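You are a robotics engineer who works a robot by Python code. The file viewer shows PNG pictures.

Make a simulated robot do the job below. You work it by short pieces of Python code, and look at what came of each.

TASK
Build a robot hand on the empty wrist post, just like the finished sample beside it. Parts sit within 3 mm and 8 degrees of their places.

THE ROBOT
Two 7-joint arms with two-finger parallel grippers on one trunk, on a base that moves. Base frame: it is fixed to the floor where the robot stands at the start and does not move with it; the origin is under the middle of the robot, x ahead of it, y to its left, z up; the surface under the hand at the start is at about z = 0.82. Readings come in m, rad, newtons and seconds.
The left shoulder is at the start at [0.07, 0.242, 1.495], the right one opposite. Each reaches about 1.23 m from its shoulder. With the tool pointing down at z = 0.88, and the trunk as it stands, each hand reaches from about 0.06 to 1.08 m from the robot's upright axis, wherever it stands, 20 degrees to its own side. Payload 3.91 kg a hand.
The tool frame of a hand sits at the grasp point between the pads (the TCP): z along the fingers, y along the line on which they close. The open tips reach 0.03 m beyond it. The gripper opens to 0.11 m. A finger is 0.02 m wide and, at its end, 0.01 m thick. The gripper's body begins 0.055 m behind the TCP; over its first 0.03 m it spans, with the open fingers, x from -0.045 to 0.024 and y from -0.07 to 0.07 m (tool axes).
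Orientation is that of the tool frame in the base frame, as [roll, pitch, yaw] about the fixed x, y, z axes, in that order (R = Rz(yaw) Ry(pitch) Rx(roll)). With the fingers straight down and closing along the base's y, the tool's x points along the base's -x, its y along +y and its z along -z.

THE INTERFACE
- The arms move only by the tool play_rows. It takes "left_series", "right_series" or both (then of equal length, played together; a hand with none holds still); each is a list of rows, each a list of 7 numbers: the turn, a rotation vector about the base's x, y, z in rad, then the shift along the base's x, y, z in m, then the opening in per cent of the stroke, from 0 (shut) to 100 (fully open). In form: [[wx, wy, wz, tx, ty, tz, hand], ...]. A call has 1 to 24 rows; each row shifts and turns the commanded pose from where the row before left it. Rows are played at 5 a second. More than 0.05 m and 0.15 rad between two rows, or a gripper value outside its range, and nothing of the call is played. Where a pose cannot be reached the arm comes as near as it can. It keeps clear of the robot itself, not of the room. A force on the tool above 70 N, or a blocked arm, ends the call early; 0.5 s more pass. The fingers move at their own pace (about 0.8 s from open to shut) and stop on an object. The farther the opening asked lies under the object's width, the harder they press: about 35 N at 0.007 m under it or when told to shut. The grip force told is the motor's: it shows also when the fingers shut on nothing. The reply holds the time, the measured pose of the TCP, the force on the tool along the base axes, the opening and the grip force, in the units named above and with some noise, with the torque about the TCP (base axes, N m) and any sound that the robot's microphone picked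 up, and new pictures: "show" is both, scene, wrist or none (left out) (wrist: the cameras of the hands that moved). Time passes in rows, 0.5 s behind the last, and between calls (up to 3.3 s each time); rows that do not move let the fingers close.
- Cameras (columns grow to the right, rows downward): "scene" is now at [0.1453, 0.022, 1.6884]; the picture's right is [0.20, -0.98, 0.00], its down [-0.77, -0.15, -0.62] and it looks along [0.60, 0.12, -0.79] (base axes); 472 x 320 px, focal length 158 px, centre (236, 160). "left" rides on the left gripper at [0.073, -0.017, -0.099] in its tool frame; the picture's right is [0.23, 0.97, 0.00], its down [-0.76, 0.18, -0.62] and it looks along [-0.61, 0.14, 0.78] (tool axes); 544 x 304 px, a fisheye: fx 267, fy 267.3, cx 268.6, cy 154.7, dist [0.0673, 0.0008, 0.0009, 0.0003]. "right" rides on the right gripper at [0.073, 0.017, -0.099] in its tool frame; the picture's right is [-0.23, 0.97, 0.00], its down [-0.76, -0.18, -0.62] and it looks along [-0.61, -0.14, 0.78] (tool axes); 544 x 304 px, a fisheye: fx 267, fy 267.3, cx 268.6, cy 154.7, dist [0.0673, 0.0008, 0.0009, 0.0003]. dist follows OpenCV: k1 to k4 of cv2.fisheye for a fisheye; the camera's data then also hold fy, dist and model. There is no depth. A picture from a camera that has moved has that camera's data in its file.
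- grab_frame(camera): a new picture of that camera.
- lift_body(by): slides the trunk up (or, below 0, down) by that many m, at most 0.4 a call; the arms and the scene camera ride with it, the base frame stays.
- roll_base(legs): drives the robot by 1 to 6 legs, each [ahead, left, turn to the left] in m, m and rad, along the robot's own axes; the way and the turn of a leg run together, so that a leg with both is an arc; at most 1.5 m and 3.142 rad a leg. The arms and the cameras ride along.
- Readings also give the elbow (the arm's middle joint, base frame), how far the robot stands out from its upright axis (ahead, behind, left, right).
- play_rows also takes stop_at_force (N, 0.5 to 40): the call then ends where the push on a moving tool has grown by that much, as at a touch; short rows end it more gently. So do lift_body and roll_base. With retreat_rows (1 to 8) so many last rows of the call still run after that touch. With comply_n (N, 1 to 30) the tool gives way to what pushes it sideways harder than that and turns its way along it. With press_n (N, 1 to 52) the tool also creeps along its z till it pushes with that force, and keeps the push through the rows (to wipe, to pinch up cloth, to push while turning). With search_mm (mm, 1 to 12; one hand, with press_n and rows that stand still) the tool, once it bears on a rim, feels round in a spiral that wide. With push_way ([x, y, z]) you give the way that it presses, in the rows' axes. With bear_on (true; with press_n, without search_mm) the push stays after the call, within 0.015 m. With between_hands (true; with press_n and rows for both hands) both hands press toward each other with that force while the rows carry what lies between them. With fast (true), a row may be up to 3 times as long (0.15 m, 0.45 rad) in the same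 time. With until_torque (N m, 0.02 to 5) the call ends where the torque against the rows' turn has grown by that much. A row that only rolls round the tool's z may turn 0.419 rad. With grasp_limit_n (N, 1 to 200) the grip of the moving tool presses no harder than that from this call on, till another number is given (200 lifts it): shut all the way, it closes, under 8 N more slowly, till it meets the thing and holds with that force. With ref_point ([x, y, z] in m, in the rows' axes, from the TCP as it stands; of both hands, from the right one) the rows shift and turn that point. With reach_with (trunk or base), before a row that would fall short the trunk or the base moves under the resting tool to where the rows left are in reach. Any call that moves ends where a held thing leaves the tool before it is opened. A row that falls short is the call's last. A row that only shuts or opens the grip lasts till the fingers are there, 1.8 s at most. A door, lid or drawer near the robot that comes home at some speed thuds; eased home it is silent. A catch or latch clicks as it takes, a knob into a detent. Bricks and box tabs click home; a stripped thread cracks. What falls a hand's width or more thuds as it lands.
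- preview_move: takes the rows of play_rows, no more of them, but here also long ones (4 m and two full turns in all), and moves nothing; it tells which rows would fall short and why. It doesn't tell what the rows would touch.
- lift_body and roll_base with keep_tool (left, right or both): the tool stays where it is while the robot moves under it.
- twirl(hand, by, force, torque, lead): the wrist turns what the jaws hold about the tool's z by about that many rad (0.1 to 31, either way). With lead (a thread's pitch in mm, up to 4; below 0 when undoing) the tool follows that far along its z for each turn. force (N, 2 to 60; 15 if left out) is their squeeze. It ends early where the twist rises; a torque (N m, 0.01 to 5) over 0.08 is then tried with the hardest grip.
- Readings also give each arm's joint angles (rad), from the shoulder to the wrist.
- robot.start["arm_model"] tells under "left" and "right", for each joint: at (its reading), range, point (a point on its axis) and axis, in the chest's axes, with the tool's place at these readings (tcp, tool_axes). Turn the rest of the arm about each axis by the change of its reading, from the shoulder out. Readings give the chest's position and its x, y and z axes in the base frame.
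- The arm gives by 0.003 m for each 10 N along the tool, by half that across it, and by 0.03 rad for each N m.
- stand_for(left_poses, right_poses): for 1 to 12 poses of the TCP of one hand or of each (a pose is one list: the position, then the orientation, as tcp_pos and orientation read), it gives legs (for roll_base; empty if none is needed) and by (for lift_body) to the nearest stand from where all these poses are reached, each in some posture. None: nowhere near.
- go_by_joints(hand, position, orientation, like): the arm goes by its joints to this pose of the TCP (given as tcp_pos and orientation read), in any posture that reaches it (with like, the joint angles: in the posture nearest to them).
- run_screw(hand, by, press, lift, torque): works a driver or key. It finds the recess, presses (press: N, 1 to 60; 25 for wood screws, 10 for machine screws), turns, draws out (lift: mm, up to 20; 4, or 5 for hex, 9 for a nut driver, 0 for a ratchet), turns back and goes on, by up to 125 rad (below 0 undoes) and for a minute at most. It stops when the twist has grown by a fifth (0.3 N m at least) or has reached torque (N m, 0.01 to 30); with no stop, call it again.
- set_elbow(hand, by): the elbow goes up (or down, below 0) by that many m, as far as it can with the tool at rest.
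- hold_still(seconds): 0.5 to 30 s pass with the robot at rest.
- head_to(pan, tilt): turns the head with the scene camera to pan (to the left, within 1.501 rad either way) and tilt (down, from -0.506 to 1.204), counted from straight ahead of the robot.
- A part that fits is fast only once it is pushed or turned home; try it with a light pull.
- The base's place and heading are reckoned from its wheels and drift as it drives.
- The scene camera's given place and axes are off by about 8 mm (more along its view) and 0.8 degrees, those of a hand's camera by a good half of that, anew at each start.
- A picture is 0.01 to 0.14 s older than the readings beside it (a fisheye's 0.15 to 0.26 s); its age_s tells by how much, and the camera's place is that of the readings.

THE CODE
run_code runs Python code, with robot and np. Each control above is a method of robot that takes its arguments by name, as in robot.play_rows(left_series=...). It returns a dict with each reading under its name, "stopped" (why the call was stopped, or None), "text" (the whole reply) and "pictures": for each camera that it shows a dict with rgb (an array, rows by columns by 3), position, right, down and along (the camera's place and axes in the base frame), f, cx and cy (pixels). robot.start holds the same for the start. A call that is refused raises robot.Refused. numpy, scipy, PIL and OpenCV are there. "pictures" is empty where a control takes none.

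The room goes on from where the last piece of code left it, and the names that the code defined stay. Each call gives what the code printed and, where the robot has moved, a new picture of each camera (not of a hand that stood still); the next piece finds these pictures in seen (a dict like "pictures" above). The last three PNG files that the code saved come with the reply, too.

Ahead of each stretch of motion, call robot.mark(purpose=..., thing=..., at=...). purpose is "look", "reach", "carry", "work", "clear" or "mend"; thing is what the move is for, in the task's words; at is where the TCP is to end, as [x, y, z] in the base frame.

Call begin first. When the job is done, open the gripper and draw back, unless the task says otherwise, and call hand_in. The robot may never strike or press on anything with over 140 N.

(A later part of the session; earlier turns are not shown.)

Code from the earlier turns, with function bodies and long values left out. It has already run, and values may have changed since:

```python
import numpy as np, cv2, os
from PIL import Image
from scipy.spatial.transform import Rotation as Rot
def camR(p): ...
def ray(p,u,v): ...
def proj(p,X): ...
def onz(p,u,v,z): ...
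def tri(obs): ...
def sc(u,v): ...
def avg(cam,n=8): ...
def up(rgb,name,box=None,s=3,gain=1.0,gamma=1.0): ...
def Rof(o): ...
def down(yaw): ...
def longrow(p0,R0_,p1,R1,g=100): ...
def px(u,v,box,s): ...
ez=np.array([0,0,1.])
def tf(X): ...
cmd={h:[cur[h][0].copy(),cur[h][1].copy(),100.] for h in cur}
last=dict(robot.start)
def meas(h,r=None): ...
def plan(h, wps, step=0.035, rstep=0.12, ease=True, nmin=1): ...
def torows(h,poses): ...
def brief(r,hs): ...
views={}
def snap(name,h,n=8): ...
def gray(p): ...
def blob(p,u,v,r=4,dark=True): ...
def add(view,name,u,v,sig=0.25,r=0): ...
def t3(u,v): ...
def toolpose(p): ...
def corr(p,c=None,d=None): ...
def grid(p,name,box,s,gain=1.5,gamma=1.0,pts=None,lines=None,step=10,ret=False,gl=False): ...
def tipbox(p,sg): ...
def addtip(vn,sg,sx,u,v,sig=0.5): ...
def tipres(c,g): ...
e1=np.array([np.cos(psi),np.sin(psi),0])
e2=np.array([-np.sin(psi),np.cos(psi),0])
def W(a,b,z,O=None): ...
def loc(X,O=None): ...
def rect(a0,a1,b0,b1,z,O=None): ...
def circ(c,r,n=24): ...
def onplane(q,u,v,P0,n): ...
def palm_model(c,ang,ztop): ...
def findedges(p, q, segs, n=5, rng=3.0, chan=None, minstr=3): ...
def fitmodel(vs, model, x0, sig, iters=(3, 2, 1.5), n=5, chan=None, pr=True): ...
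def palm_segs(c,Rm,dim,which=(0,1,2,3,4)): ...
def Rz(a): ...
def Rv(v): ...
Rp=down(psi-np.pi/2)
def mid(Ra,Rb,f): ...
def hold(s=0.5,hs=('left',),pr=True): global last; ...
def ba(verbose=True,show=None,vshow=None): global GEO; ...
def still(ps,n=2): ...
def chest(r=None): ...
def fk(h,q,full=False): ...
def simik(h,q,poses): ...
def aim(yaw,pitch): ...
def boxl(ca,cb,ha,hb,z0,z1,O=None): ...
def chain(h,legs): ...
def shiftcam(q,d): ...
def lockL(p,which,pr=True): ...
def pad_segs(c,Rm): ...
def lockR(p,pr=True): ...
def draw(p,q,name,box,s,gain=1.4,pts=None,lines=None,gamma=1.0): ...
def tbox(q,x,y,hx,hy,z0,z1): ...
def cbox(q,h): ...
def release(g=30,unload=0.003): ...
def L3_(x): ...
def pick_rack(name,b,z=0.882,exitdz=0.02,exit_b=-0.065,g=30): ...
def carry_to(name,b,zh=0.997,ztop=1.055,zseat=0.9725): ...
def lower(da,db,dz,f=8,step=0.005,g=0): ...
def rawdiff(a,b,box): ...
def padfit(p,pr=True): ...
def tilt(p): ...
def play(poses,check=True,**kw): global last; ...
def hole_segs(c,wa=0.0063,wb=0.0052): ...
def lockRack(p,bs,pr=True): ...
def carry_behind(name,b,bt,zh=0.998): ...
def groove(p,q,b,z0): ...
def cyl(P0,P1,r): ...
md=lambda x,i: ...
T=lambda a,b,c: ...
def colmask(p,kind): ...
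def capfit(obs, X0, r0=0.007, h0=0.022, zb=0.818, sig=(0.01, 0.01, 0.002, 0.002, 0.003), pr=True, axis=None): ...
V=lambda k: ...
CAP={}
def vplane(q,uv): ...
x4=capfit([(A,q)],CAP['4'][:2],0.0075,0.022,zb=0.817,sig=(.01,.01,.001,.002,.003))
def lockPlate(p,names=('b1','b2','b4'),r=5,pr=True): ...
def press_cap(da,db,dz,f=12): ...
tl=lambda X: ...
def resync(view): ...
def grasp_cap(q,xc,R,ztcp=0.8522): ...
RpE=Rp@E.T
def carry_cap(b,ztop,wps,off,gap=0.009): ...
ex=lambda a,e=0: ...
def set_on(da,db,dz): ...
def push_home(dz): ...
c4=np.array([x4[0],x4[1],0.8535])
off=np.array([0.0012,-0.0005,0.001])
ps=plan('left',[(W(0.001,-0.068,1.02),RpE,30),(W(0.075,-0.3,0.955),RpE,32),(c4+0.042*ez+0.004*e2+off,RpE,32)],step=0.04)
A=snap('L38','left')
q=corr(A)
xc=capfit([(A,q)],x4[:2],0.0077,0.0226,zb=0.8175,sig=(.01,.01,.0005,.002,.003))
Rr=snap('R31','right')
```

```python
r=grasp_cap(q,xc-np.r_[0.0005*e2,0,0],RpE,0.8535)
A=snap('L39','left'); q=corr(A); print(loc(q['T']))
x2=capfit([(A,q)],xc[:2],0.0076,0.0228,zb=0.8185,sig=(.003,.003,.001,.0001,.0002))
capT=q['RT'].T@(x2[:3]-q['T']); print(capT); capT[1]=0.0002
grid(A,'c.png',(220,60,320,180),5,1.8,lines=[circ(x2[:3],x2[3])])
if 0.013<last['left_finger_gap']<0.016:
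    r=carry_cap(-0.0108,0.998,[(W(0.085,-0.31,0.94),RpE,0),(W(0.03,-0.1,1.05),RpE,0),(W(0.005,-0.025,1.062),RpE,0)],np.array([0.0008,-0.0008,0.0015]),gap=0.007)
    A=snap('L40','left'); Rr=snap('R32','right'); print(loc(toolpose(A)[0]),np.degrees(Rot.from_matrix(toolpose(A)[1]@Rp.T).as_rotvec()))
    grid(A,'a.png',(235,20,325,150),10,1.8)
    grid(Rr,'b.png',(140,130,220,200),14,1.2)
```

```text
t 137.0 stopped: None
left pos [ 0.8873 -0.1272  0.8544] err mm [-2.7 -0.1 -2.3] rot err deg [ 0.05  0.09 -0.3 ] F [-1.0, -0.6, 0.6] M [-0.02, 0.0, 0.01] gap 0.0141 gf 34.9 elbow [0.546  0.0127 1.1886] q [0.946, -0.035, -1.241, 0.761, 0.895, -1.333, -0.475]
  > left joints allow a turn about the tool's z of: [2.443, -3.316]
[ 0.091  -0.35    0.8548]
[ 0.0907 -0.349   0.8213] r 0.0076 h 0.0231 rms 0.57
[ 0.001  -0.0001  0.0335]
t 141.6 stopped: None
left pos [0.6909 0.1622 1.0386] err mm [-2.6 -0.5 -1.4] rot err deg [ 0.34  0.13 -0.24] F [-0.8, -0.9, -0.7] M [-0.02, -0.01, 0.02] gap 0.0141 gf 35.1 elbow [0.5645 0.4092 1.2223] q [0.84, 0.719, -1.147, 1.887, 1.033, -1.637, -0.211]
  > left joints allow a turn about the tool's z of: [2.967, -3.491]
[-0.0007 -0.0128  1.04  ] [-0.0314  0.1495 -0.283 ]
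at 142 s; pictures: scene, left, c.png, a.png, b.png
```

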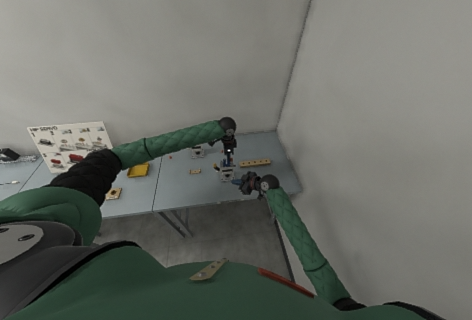

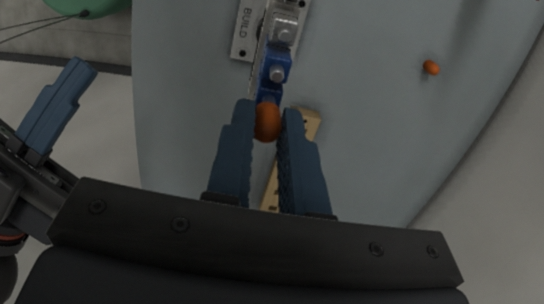

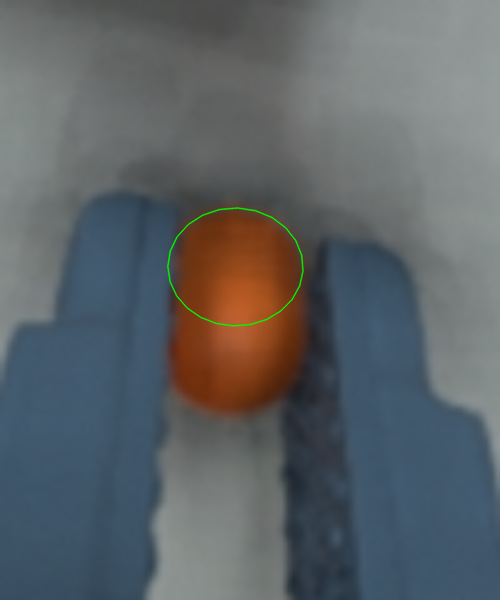

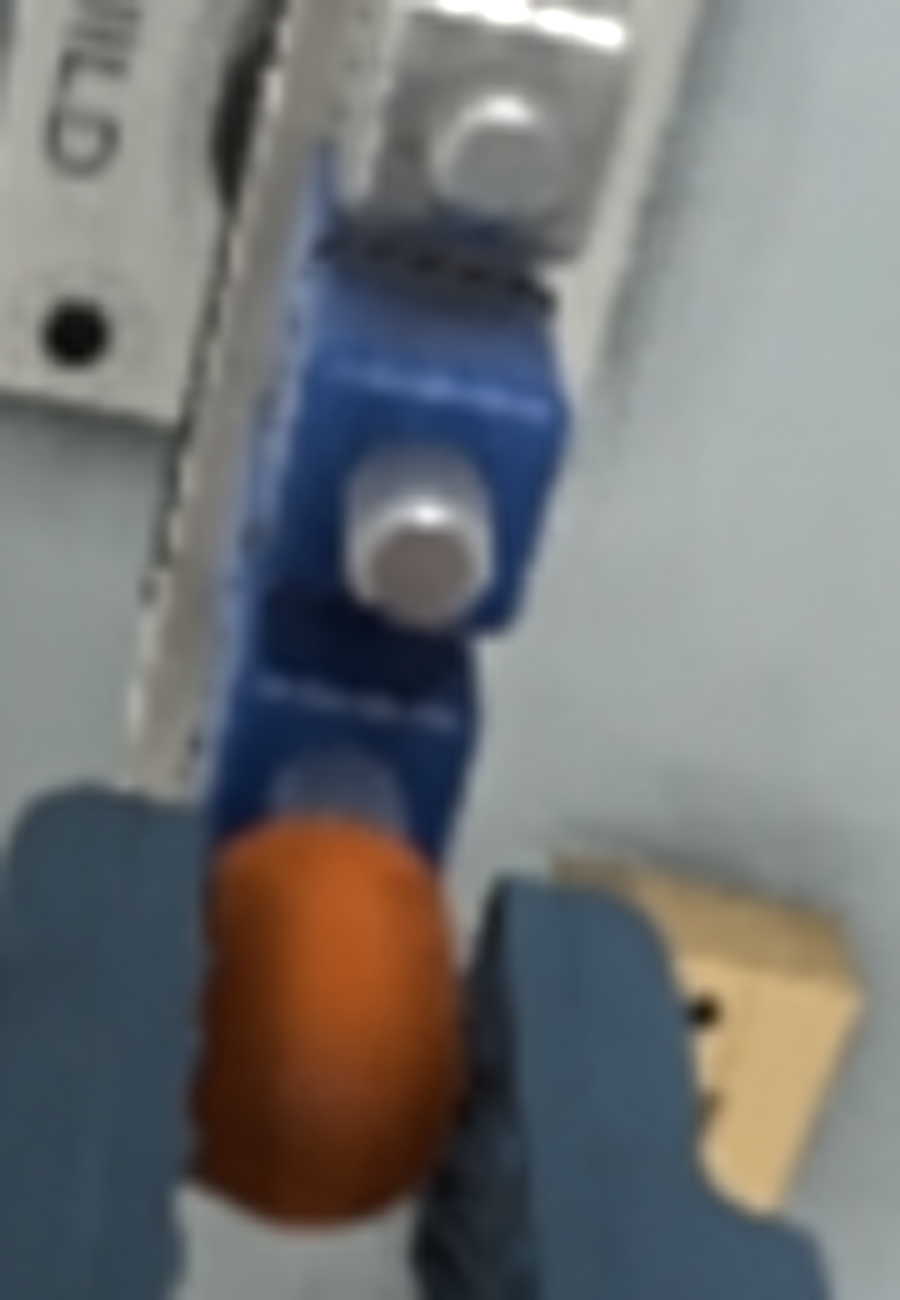

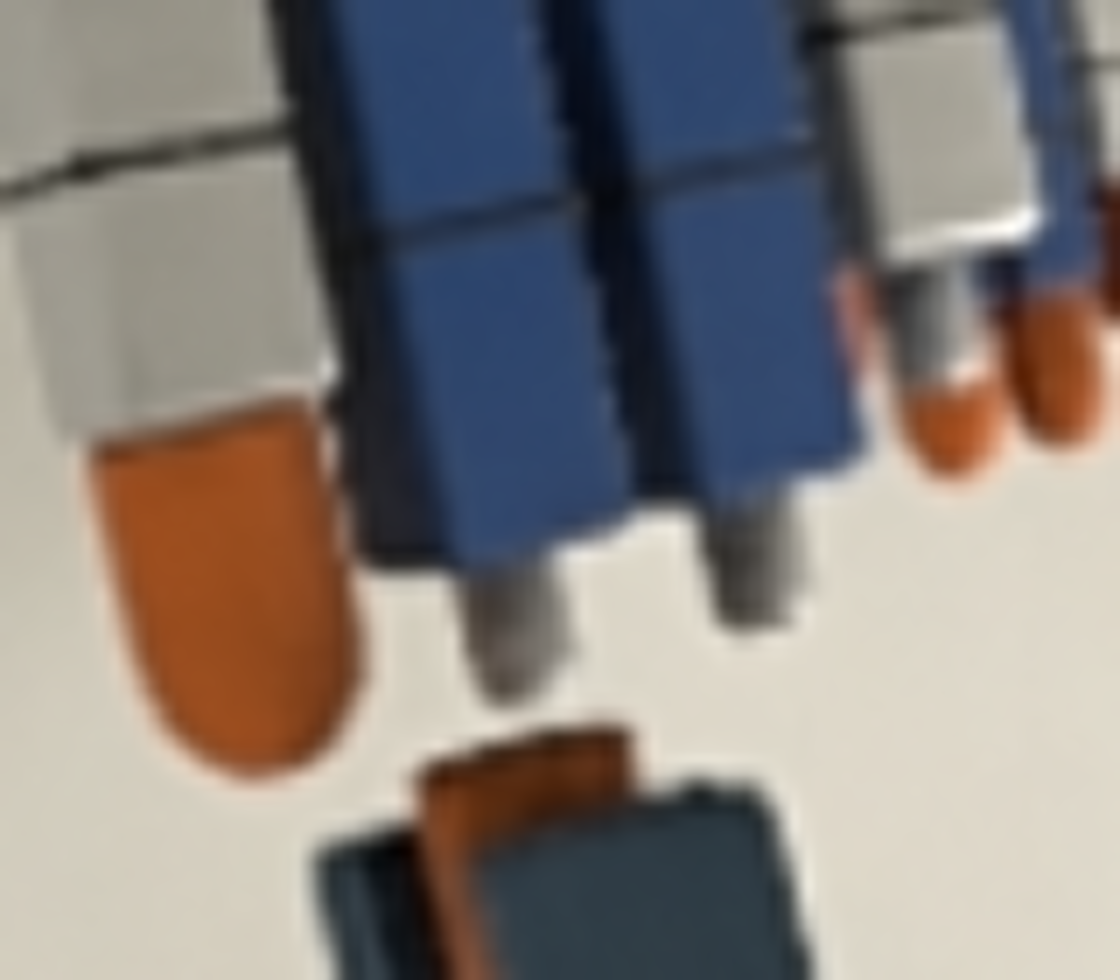

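```python
A=views['L40']; A.pop('d',None); qL=corr(A); qR=lockR(views['R32'])
ex=lambda a,e=0:loc(onplane(qR,*px(*a,(140,130),14),W(e,0,0),e1))
for n,a in dict(b3mid=(516,612),b3top=(525,692),b2mid=(755,555),cap=(524,750),tip=(630,808)).items(): print('R',n,ex(a))
pgs=[onz(qL,*px(*a,(235,20),10),z) for a,z in (((497,168),0.9842),((422,572),0.998))]
for X in pgs: print('L peg',loc(X))
print('L b3 base',loc(onz(qL,*px(337,812,(235,20),10),0.9885)))
x2=capfit([(A,qL)],(qL['T']+qL['RT']@capT)[:2],0.0076,0.0228,zb=qL['T'][2]-0.036,sig=(.003,.003,.0003,.0001,.001)); cb=x2[:3]
l=loc(pgs[1]); g=W(l[0],l[1]-0.02,0)
ln=[circ(g+0.988*ez,0.004),circ(g+0.997*ez,0.004),circ(cb,0.0075),rect(l[0]-.0075,l[0]+.0075,l[1]-.0275,l[1]-.0125,0.988)]+[circ(X,0.003) for X in pgs]
a=draw(A,qL,None,(245,60,300,145),12,2.0,lines=ln); b=draw(A,qL,None,(245,60,300,145),12,2.0)
Image.fromarray(np.hstack([a,b])).save('a.png')
```

```text
n [36] rms px 0.1 sd [0.37 0.4  0.17]
pad seen off by (e1,e2,z) mm [-1.08  2.22  0.68]
R b3mid [-0.     -0.0105  0.9929]
R b3top [-0.     -0.0113  0.9984]
R b2mid [0.     0.0096 0.9935]
R cap [-0.     -0.0124  1.0023]
R tip [ 0.     -0.0053  1.0085]
L peg [0.0003 0.0276 0.9842]
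L peg [0.0005 0.0075 0.998 ]
L b3 base [ 0.0003 -0.0128  0.9885]
[-0.0005 -0.013   1.004 ] r 0.0076 h 0.0235 rms 0.57
at 142 s; pictures: a.png
```

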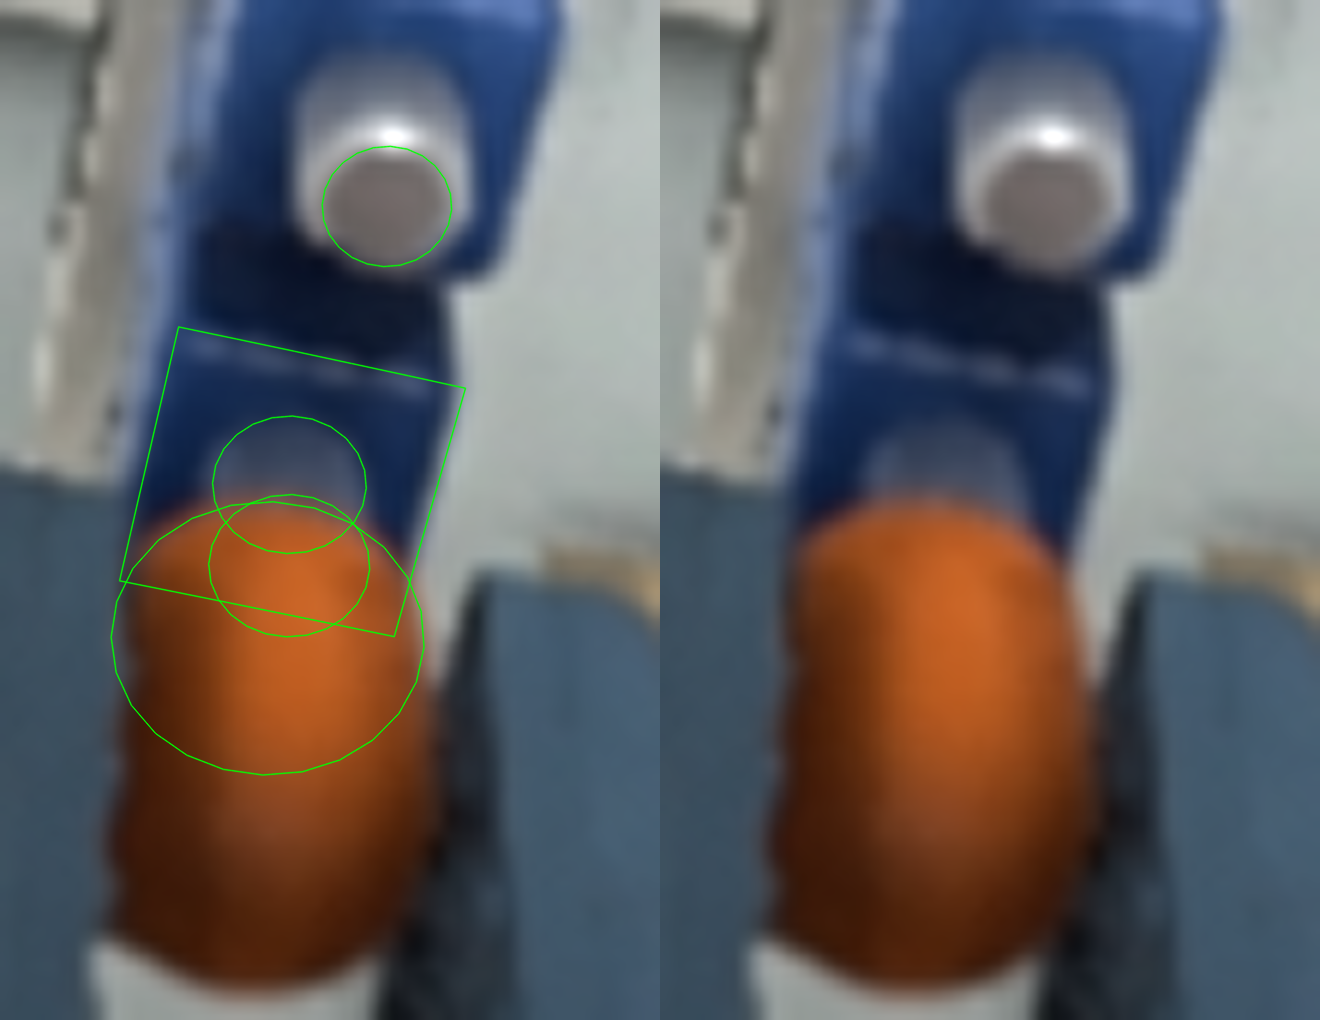

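```python
robot.mark(purpose='work',thing='orange cap',at=L3_(W(0,-0.011,1.024)))
r=press_cap(0.0008,0.0018,0.017,f=13)
Rr=snap('R33','right'); tilt(Rr); grid(Rr,'a.png',(125,120,225,200),10,1.2)
```

```text
t 143.4 stopped: None
left pos [0.6925 0.1636 1.027 ] err mm [-1.2 -1.   4. ] rot err deg [ 0.45  0.17 -0.24] F [-0.8, 1.4, 9.5] M [0.09, 0.11, 0.0] gap 0.0141 gf 34.8 elbow [0.5633 0.4126 1.2171] q [0.829, 0.716, -1.154, 1.868, 1.021, -1.621, -0.223]
  > left joints allow a turn about the tool's z of: [2.793, -3.665]
  > heard: snap
[ 0.0001 -0.0116  1.027 ] [-0.3006  1.5842  9.5   ]
palm tilt deg 0.17 shift e2,z [-0.3   0.21]
at 143 s; pictures: scene, left, a.png
```

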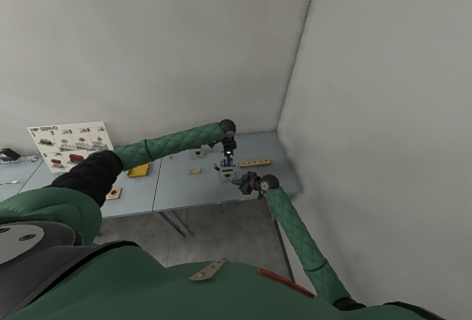

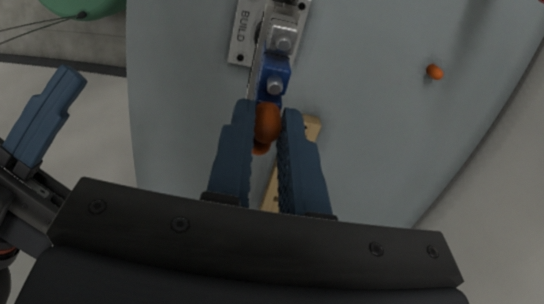

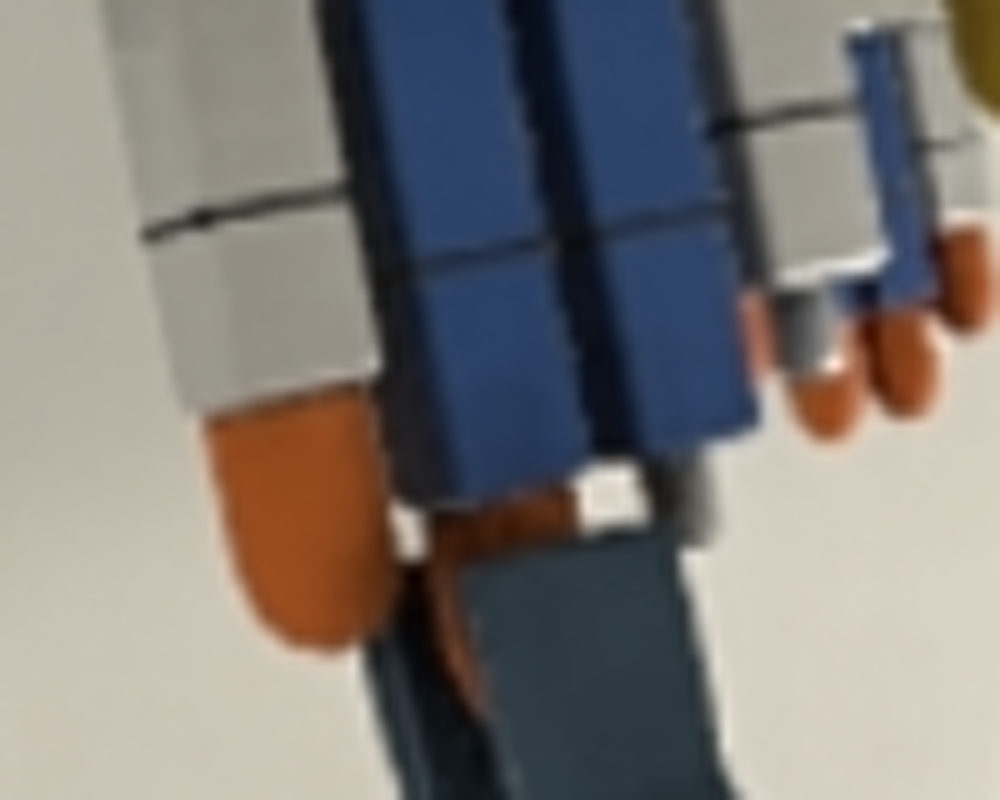

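```python
robot.mark(purpose='clear',thing='orange cap',at=L3_(W(0,-0.011,1.055)))
p0=cmd['left'][0]+0.004*ez
r=play({'left':[(p0,RpE,30),(p0+0.012*ez,RpE,30),(p0+0.03*ez,RpE,30)]})
R3_=Rz(np.radians(45))@RpE
c3=np.array([CAP['3'][0],CAP['3'][1],0.8535]); off=np.array([0.0015,0.0,0.0015])
robot.mark(purpose='reach',thing='orange cap',at=L3_(c3))
ps=plan('left',[(W(0.06,-0.005,1.06),mid(RpE,R3_,0.35),32),(W(0.19,0.012,0.98),R3_,32),(c3+0.042*ez+off,R3_,32)],step=0.038)
r=play({'left':still(ps,3)})
A=snap('L41','left'); q=corr(A); print(loc(q['T']))
xc=capfit([(A,q)],CAP['3'][:2],0.0077,0.0226,zb=0.8175,sig=(.01,.01,.0005,.002,.003))
grid(A,'a.png',(100,0,544,220),3.5,1.6,lines=[circ(xc[:3],xc[3])])
```

```text
t 144.5 stopped: None
left pos [0.6911 0.1644 1.0563] err mm [-2.6 -0.2 -0.7] rot err deg [ 0.3   0.24 -0.24] F [0.3, -0.2, 0.9] M [-0.01, 0.02, -0.02] gap 0.0337 gf 0.1 elbow [0.5641 0.4128 1.2264] q [0.852, 0.724, -1.133, 1.904, 1.051, -1.662, -0.206]
  > left joints allow a turn about the tool's z of: [2.793, -3.491]
t 147.3 stopped: None
left pos [0.8852 0.2591 0.8971] err mm [-4.1  2.4  0.1] rot err deg [-0.08  0.26 -0.15] F [0.4, 0.8, -0.4] M [0.01, 0.01, 0.0] gap 0.0349 gf 0.0 elbow [0.5772 0.3162 1.1851] q [0.836, 0.525, -1.049, 1.196, 0.96, -1.424, 0.087]
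  > left joints allow a turn about the tool's z of: [3.142, -3.665]
[0.215  0.0157 0.8957]
[0.2146 0.0141 0.8175] r 0.0078 h 0.0228 rms 0.16
at 147 s; pictures: scene, left, a.png
```

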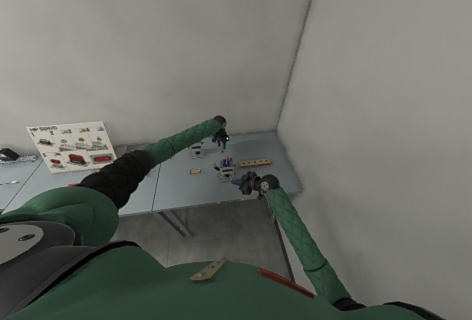

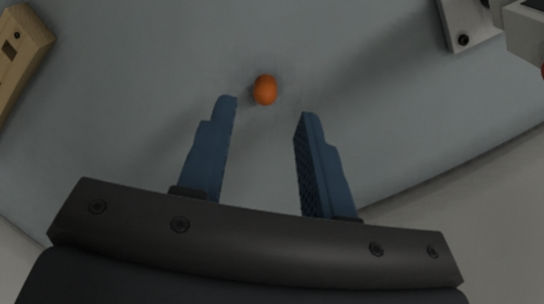

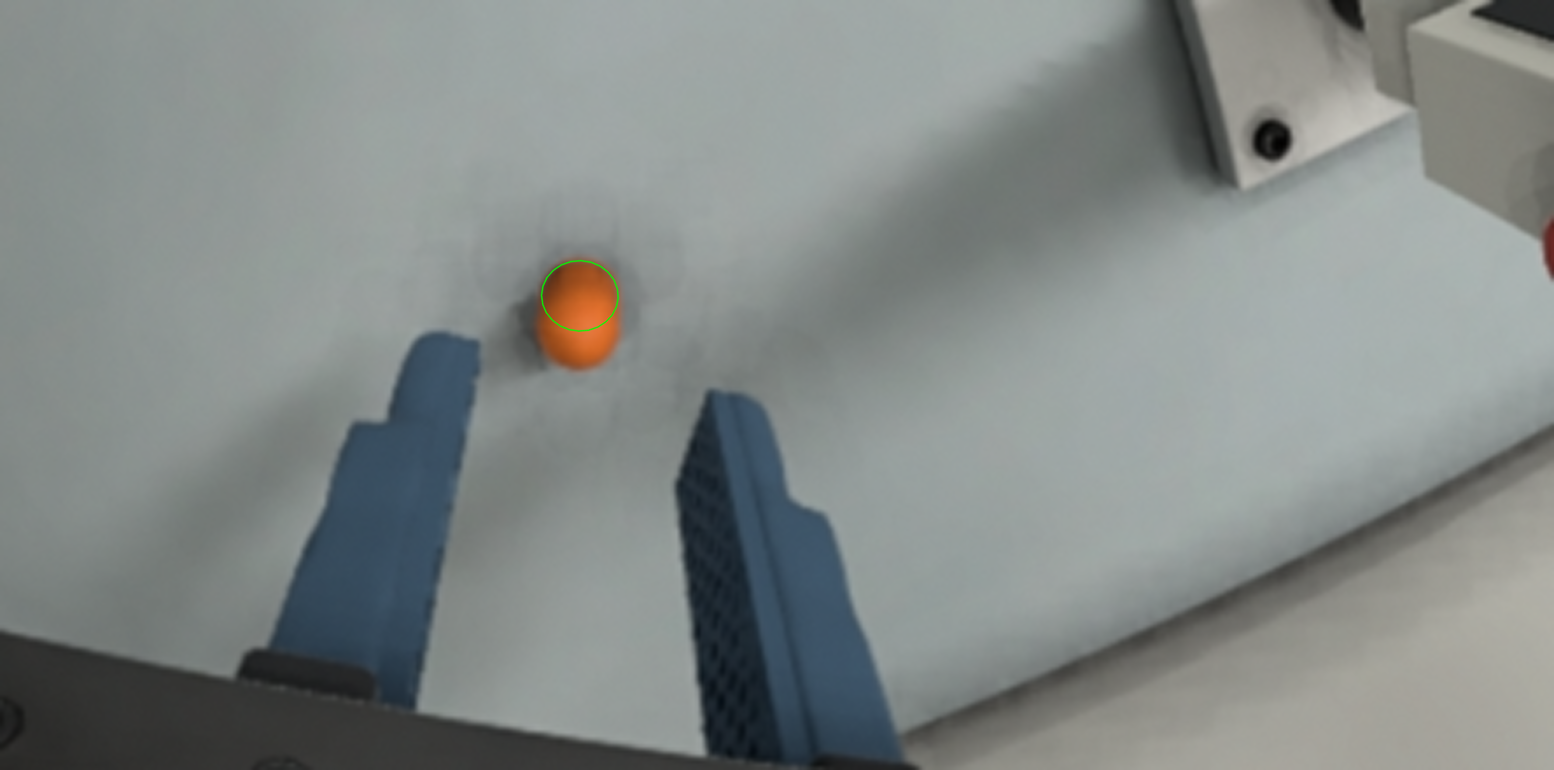

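```python
r=grasp_cap(q,xc,R3_,0.853)
A=snap('L42','left'); q=corr(A); print(loc(q['T']))
x2=capfit([(A,q)],xc[:2],0.0076,0.0232,zb=0.8178,sig=(.003,.003,.0005,.0001,.0005))
capT=q['RT'].T@(x2[:3]-q['T']); print(capT); capT[1]=0.0002
if 0.013<last['left_finger_gap']<0.016:
    r=carry_cap(0.0096,0.998,[(W(0.18,0.012,0.96),R3_,0),(W(0.07,0.014,1.06),mid(R3_,RpE,0.8),0),(W(0.01,0.013,1.064),RpE,0)],np.array([0.0015,0.0003,0.0005]),gap=0.006)
    A=snap('L43','left'); Rr=snap('R34','right'); print(loc(toolpose(A)[0]),np.degrees(Rot.from_matrix(toolpose(A)[1]@Rp.T).as_rotvec()))
    grid(A,'a.png',(235,20,325,150),10,1.8)
    grid(Rr,'b.png',(150,130,230,200),14,1.2)
```

```text
t 149.2 stopped: None
left pos [0.8877 0.2542 0.8524] err mm [-1.8 -0.9 -1.9] rot err deg [ 0.42  0.08 -0.26] F [0.6, 0.5, 0.0] M [0.04, 0.02, 0.02] gap 0.0145 gf 34.8 elbow [0.5688 0.2971 1.1713] q [0.817, 0.487, -1.058, 1.114, 0.934, -1.367, 0.059]
  > left joints allow a turn about the tool's z of: [3.142, -3.665]
[0.2157 0.0113 0.8533]
[0.2152 0.0127 0.818 ] r 0.0076 h 0.0244 rms 0.37
[0.0013 0.0006 0.0354]
t 152.7 stopped: None
left pos [0.6853 0.1841 1.0392] err mm [-2.4  1.3 -0.7] rot err deg [ 0.14  0.18 -0.01] F [-0.8, 0.4, -0.4] M [0.01, 0.03, -0.01] gap 0.0145 gf 34.8 elbow [0.5561 0.4343 1.2237] q [0.824, 0.756, -1.131, 1.904, 1.042, -1.627, -0.229]
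  > left joints allow a turn about the tool's z of: [2.793, -3.491]
[0.0011 0.01   1.0394] [-0.2006  0.3881 -0.0692]
at 153 s; pictures: scene, left, a.png, b.png
```

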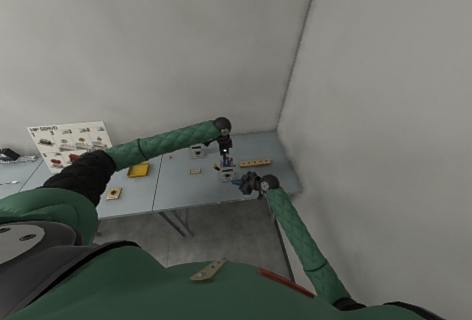

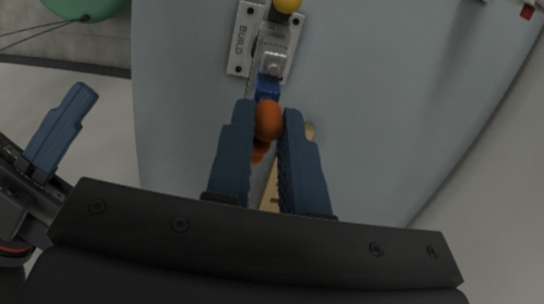

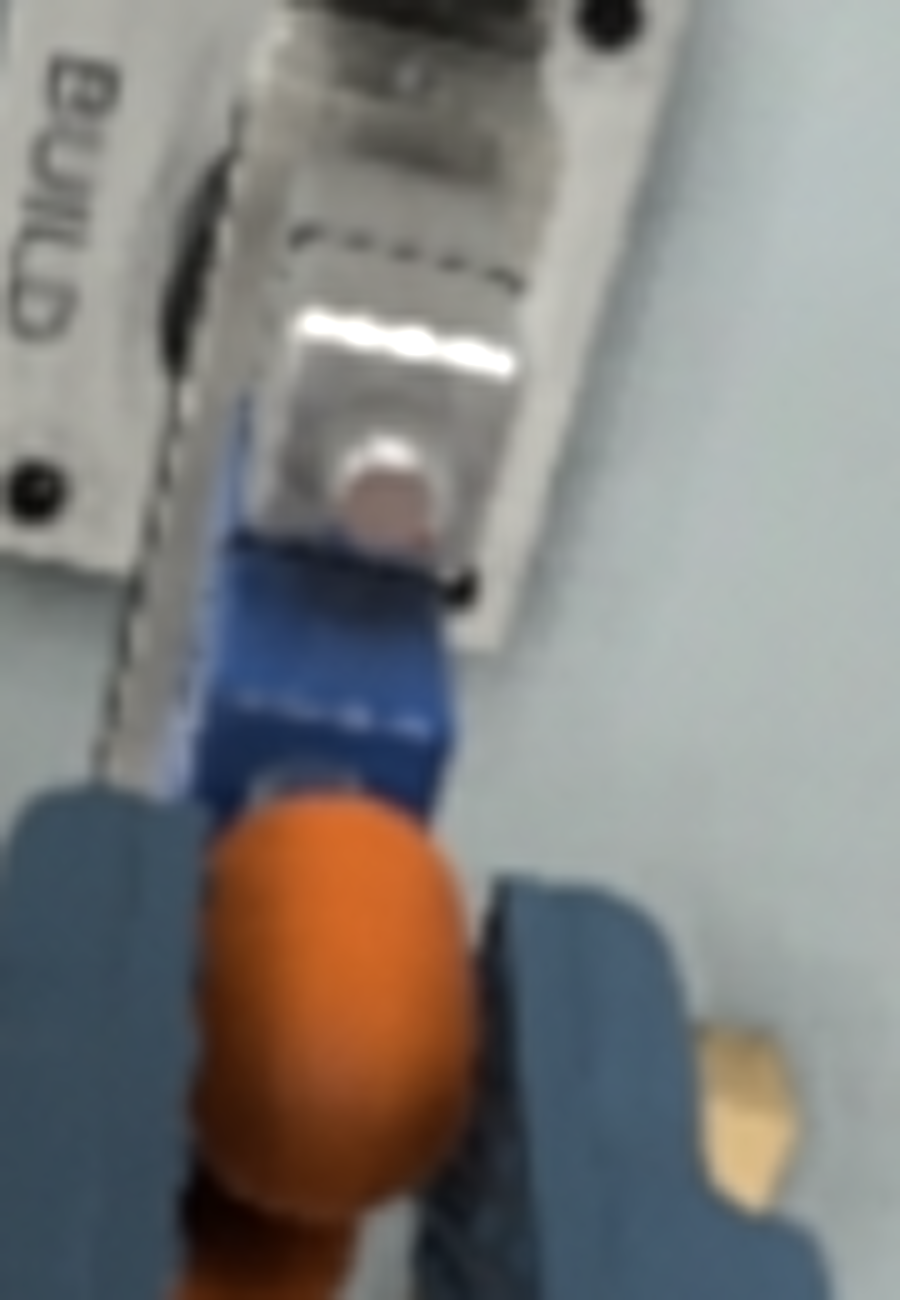

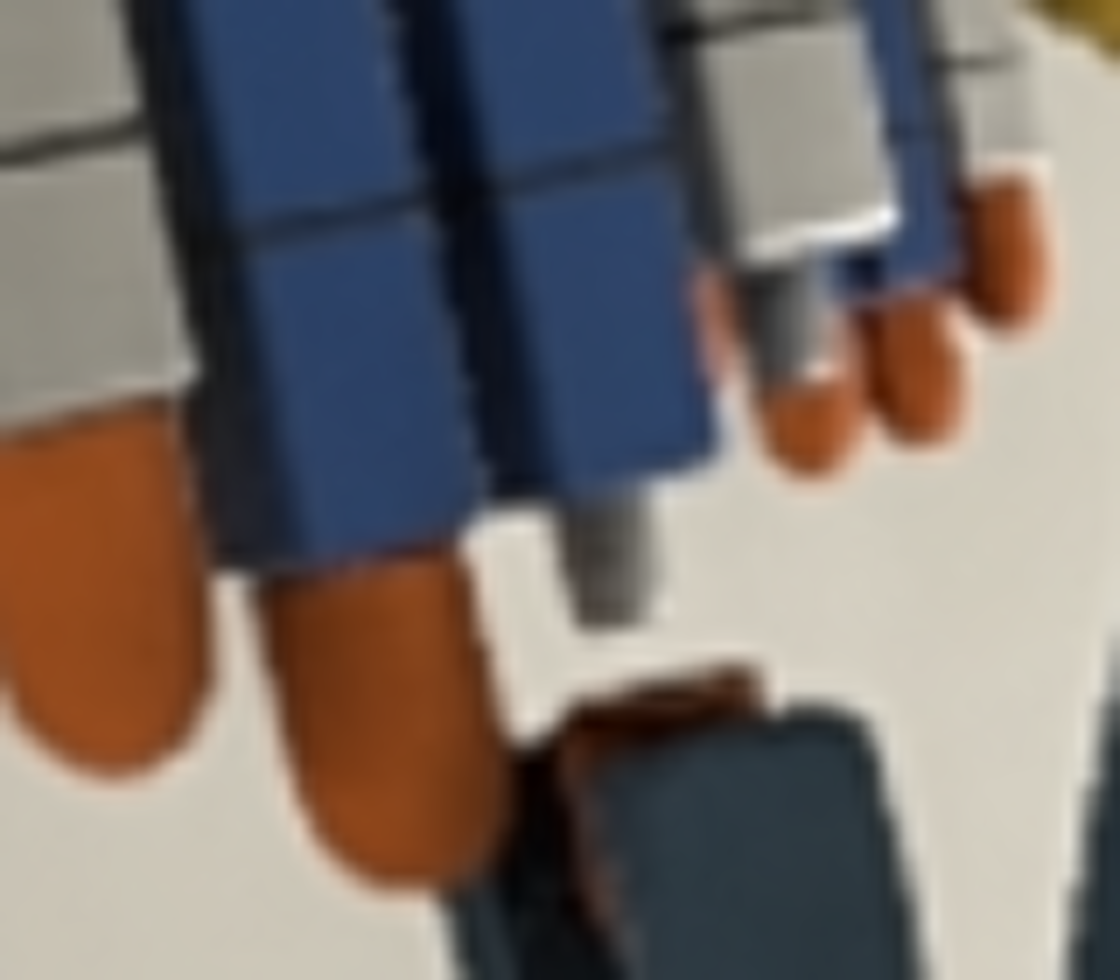

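```python
print(cmd['left'], capT)
print(list(views.keys())[-8:])
grid(views['R34'],'a.png',(150,130,230,200),14,1.0)
grid(views['L43'],'b.png',(235,20,305,120),10,1.0)
```

```text
[array([0.6877, 0.1828, 1.0399]), array([[-0.3244,  0.9459, -0.0017],
       [ 0.9459,  0.3244, -0.0052],
       [-0.0044, -0.0034, -1.    ]]), 0] [0.0013 0.0002 0.0354]
['L39', 'L40', 'R32', 'R33', 'L41', 'L42', 'L43', 'R34']
at 153 s; pictures: a.png, b.png
```

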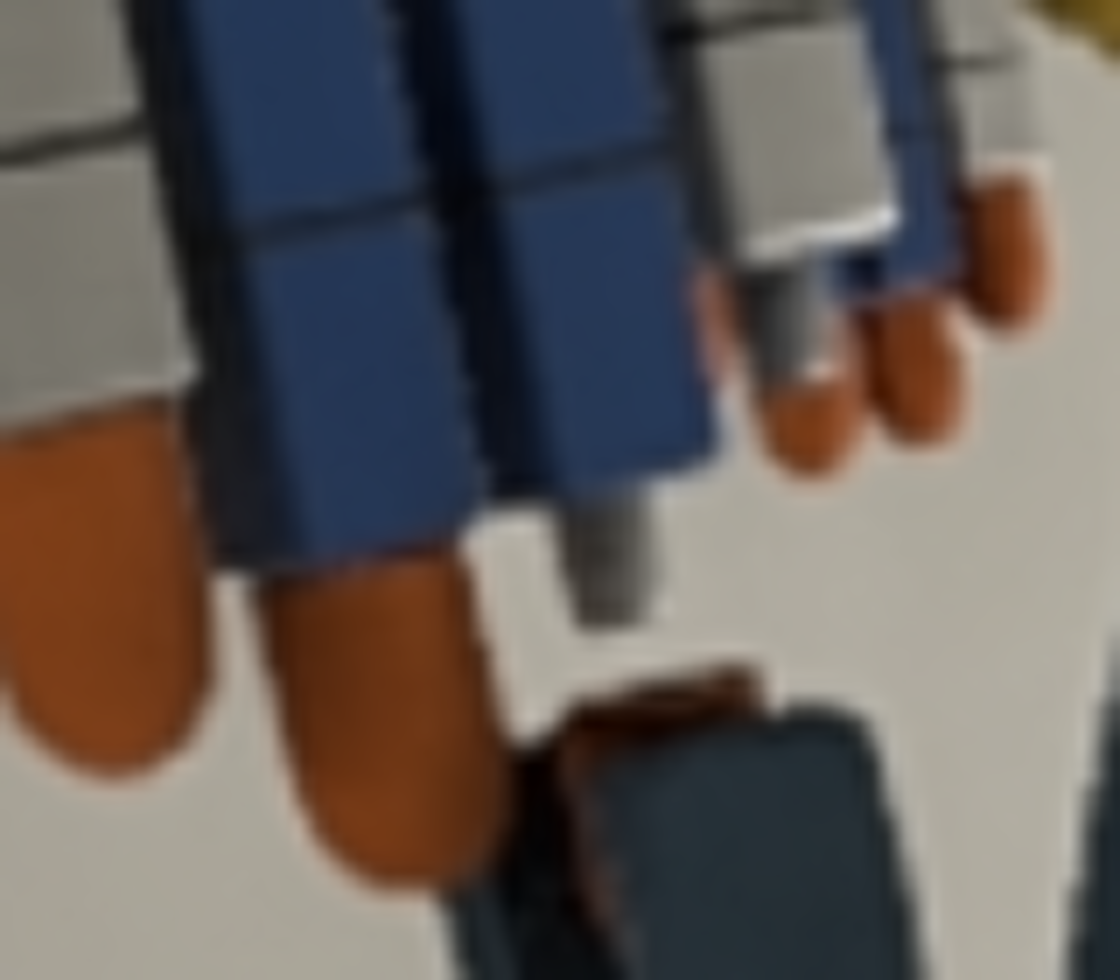

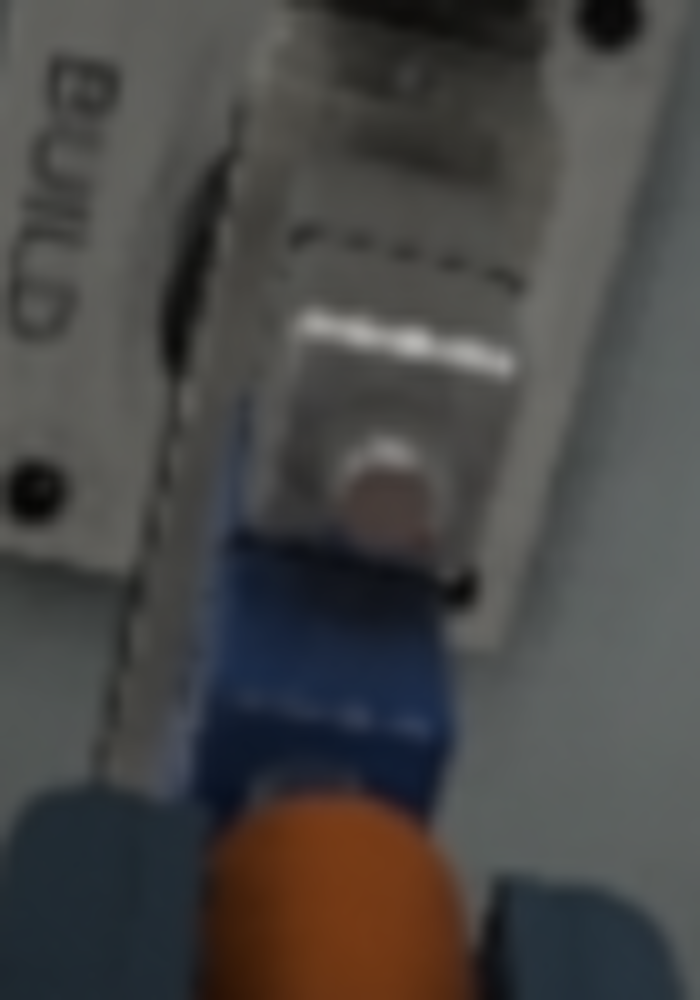

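```python
Rr=views['R34']; Lv=views['L43']
qR=lockR(Rr)
for nm,(u,v) in dict(pegmid=(610,555),pegtop=(618,625),capbase=(660,692),capL=(560,715),capR=(760,672),cap2base=(365,565),cap2top=(410,888)).items():
    print(nm,np.round(loc(onplane(qR,*px(u,v,(150,130),14),W(0,0,0),e1)),4))
qL=corr(Lv)
print(loc(qL['position']), loc(qL['T']))
print('cap base by capT', np.round(loc(qL['T']+meas('left')[1]@capT),4))
print('grey peg top',np.round(loc(onz(qL,*px(388,508,(235,20),10),0.984)),4))
print('blue peg base edge',np.round(loc(onz(qL,*px(308,765,(235,20),10),0.988)),4), np.round(loc(onz(qL,*px(308,765,(235,20),10),0.998)),4))
print('blue edge L/R',np.round(loc(onz(qL,*px(215,690,(235,20),10),0.988)),4),np.round(loc(onz(qL,*px(440,735,(235,20),10),0.988)),4))
print('cap edge',np.round(loc(onz(qL,*px(338,793,(235,20),10),1.0035)),4))
```

```text
n [36] rms px 0.11 sd [0.38 0.41 0.17]
pad seen off by (e1,e2,z) mm [-0.76  2.92  1.04]
pegmid [0.     0.0095 0.9936]
pegtop [-0.      0.0089  0.9987]
capbase [0.     0.0111 1.0044]
capL [-0.      0.0024  1.0038]
capR [-0.      0.02    1.0052]
cap2base [-0.     -0.0102  0.9896]
cap2top [-0.     -0.0127  1.0124]
[-0.0144  0.0837  1.1379] [0.0011 0.01   1.0394]
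cap base by capT [0.0011 0.0113 1.004 ]
grey peg top [0.0005 0.0288 0.984 ]
blue peg base edge [-0.0007  0.0128  0.988 ] [-0.0016  0.0175  0.998 ]
blue edge L/R [-0.0073  0.0164  0.988 ] [0.0067 0.0167 0.988 ]
cap edge [-0.0001  0.0188  1.0035]
at 153 s; pictures: none, as the robot has not moved
```

```python
print(loc(qR['position']))
try: print(tilt(Rr))
except Exception as e: print(e)
box=(170,140,220,200); s=20
a=grid(Rr,None,box,s,1.3)
T=lambda uv:(np.asarray(uv)-np.array(box[:2])+.5)*s-.5
def ln(a,q,P,c=(0,255,0)):
    cv2.polylines(a,[(T(proj(q,np.array(P)))*16).astype(np.int32)],False,c,1,cv2.LINE_AA,4)
for b in (-0.01,0.01,0.03):
    ln(a,qR,[W(0,b,z) for z in np.linspace(0.97,1.015,8)])
th=np.linspace(0,2*np.pi,40)
ln(a,qR,[W(0.0077*np.cos(t)+0.0005,0.0111+0.0077*np.sin(t),1.004) for t in th],(255,0,255))
ln(a,qR,[W(0.003*np.cos(t),0.0092+0.003*np.sin(t),0.998) for t in th],(255,255,0))
Image.fromarray(a).save('a.png')
```

```text
[-0.2396 -0.1318  0.9703]
palm tilt deg 0.07 shift e2,z [-0.16 -0.06]
{'position': array([ 0.505 , -0.0283,  0.9712]), 'right': array([-0.9028,  0.3826,  0.1966]), 'down': array([ 0.1446, -0.1607,  0.9764]), 'along': array([0.4051, 0.9098, 0.0897]), 'f': 267.0, 'cx': 268.6, 'cy': 154.7, 'fy': 267.3, 'dist': array([0.0673, 0.0008, 0.0009, 0.0003]), 'model': 'fisheye', 'age_s': 0.182, 'rgb': array([[[106.875, 111.25 , 105.25 ],
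        [106.75 , 111.25 , 105.625],
        [107.75 , 111.75 , 106.375],
        ...,
        [162.375, 158.75 , 143.625],
        [162.875, 159.25 , 144.375],
        [161.875, 158.   , 142.875]],

       [[107.75 , 112.   , 105.75 ],
        [107.125, 111.5  , 105.625],
        [106.75 , 110.875, 105.5  ],
        ...,
        [158.75 , 154.875, 139.875],
        [157.75 , 154.   , 139.125],
        [155.375, 151.125, 136.375]],

       [[107.375, 111.625, 105.125],
        [107.25 , 111.25 , 105.125],
        [107.5  , 111.25 , 105.75 ],
        ...,
        [154.5  , 150.75 , 135.75 ],
        [155.125, 151.125, 136.625],
        [155.875, 151.625, 137.   ]],

       ...,

       [[167.125, 163.25 , 150.125],
        [167.   , 163.   , 150.125],
        [166.75 , 162.875, 150.125],
        ...,
        [ 20.   ,  19.125,  17.5  ],
        [ 19.5  ,  19.25 ,  17.375],
        [ 19.625,  19.375,  17.625]],

       [[167.5  , 163.625, 150.5  ],
        [167.   , 163.5  , 150.25 ],
        [166.75 , 162.75 , 149.75 ],
        ...,
        [ 19.875,  19.25 ,  17.375],
        [ 19.875,  19.125,  17.5  ],
        [ 19.625,  18.875,  17.375]],

       [[167.5  , 163.625, 151.25 ],
        [168.   , 164.125, 151.375],
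        [166.625, 162.375, 150.   ],
        ...,
        [ 18.75 ,  18.125,  16.25 ],
        [ 18.625,  18.125,  16.   ],
        [ 19.25 ,  18.5  ,  16.375]]], shape=(304, 544, 3)), 'hand': 'right', 'tcp': array([0.5579, 0.0908, 0.9834]), 'R': array([[-0.1556, -0.9609,  0.229 ],
       [-0.5209,  0.2768,  0.8075],
       [-0.8393,  0.0063, -0.5436]]), 'gap': 0.0001, 'T': array([0.5583, 0.0889, 0.9825]), 'RT': array([[-0.1556, -0.9609,  0.2289],
       [-0.5201,  0.2767,  0.808 ],
       [-0.8398,  0.0067, -0.5429]])}
at 153 s; pictures: a.png
```

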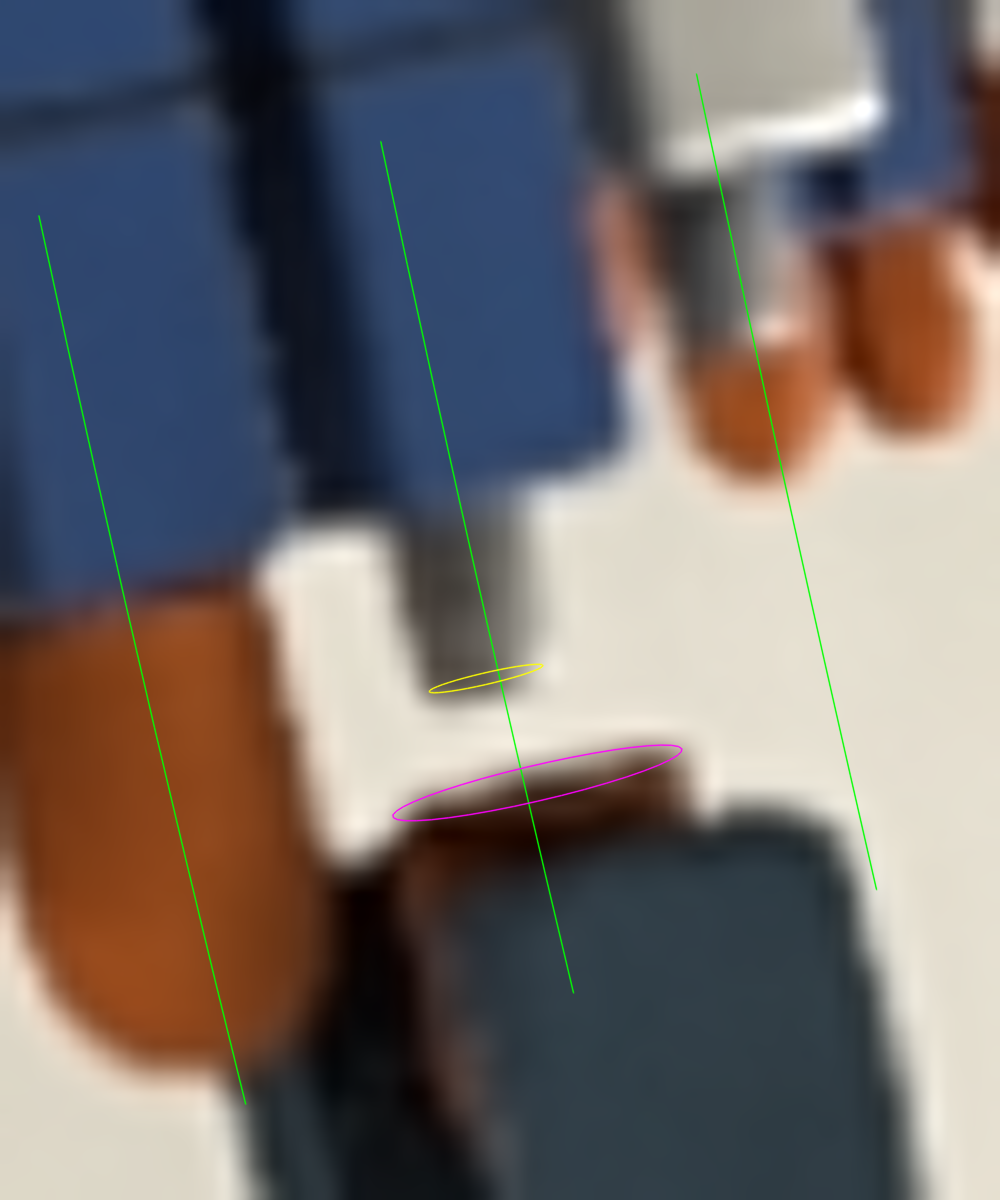

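```python
box=(245,55,295,125); s=16
a=grid(Lv,None,box,s,2.2)
def ring(aa,bb,z,r): return [W(aa+r*np.cos(t),bb+r*np.sin(t),z) for t in th]
ln(a,qL,ring(0.0005,0.0113,1.004,0.0077),(0,255,0))
ln(a,qL,ring(0.0005,0.0113,1.012,0.0077),(0,255,0))
ln(a,qL,ring(-0.0003,0.0092,0.988,0.0035),(255,255,0))
ln(a,qL,ring(-0.0003,0.0092,0.998,0.003),(255,0,255))
ln(a,qL,ring(0.0005,0.0288,0.984,0.003),(255,0,255))
ln(a,qL,[W(-0.0003+x,0.0092+y,0.988) for x,y in [(-.0075,-.0075),(.0075,-.0075),(.0075,.0075),(-.0075,.0075),(-.0075,-.0075)]],(0,255,255))
Image.fromarray(a).save('a.png')
```

```text
at 153 s; pictures: a.png
```

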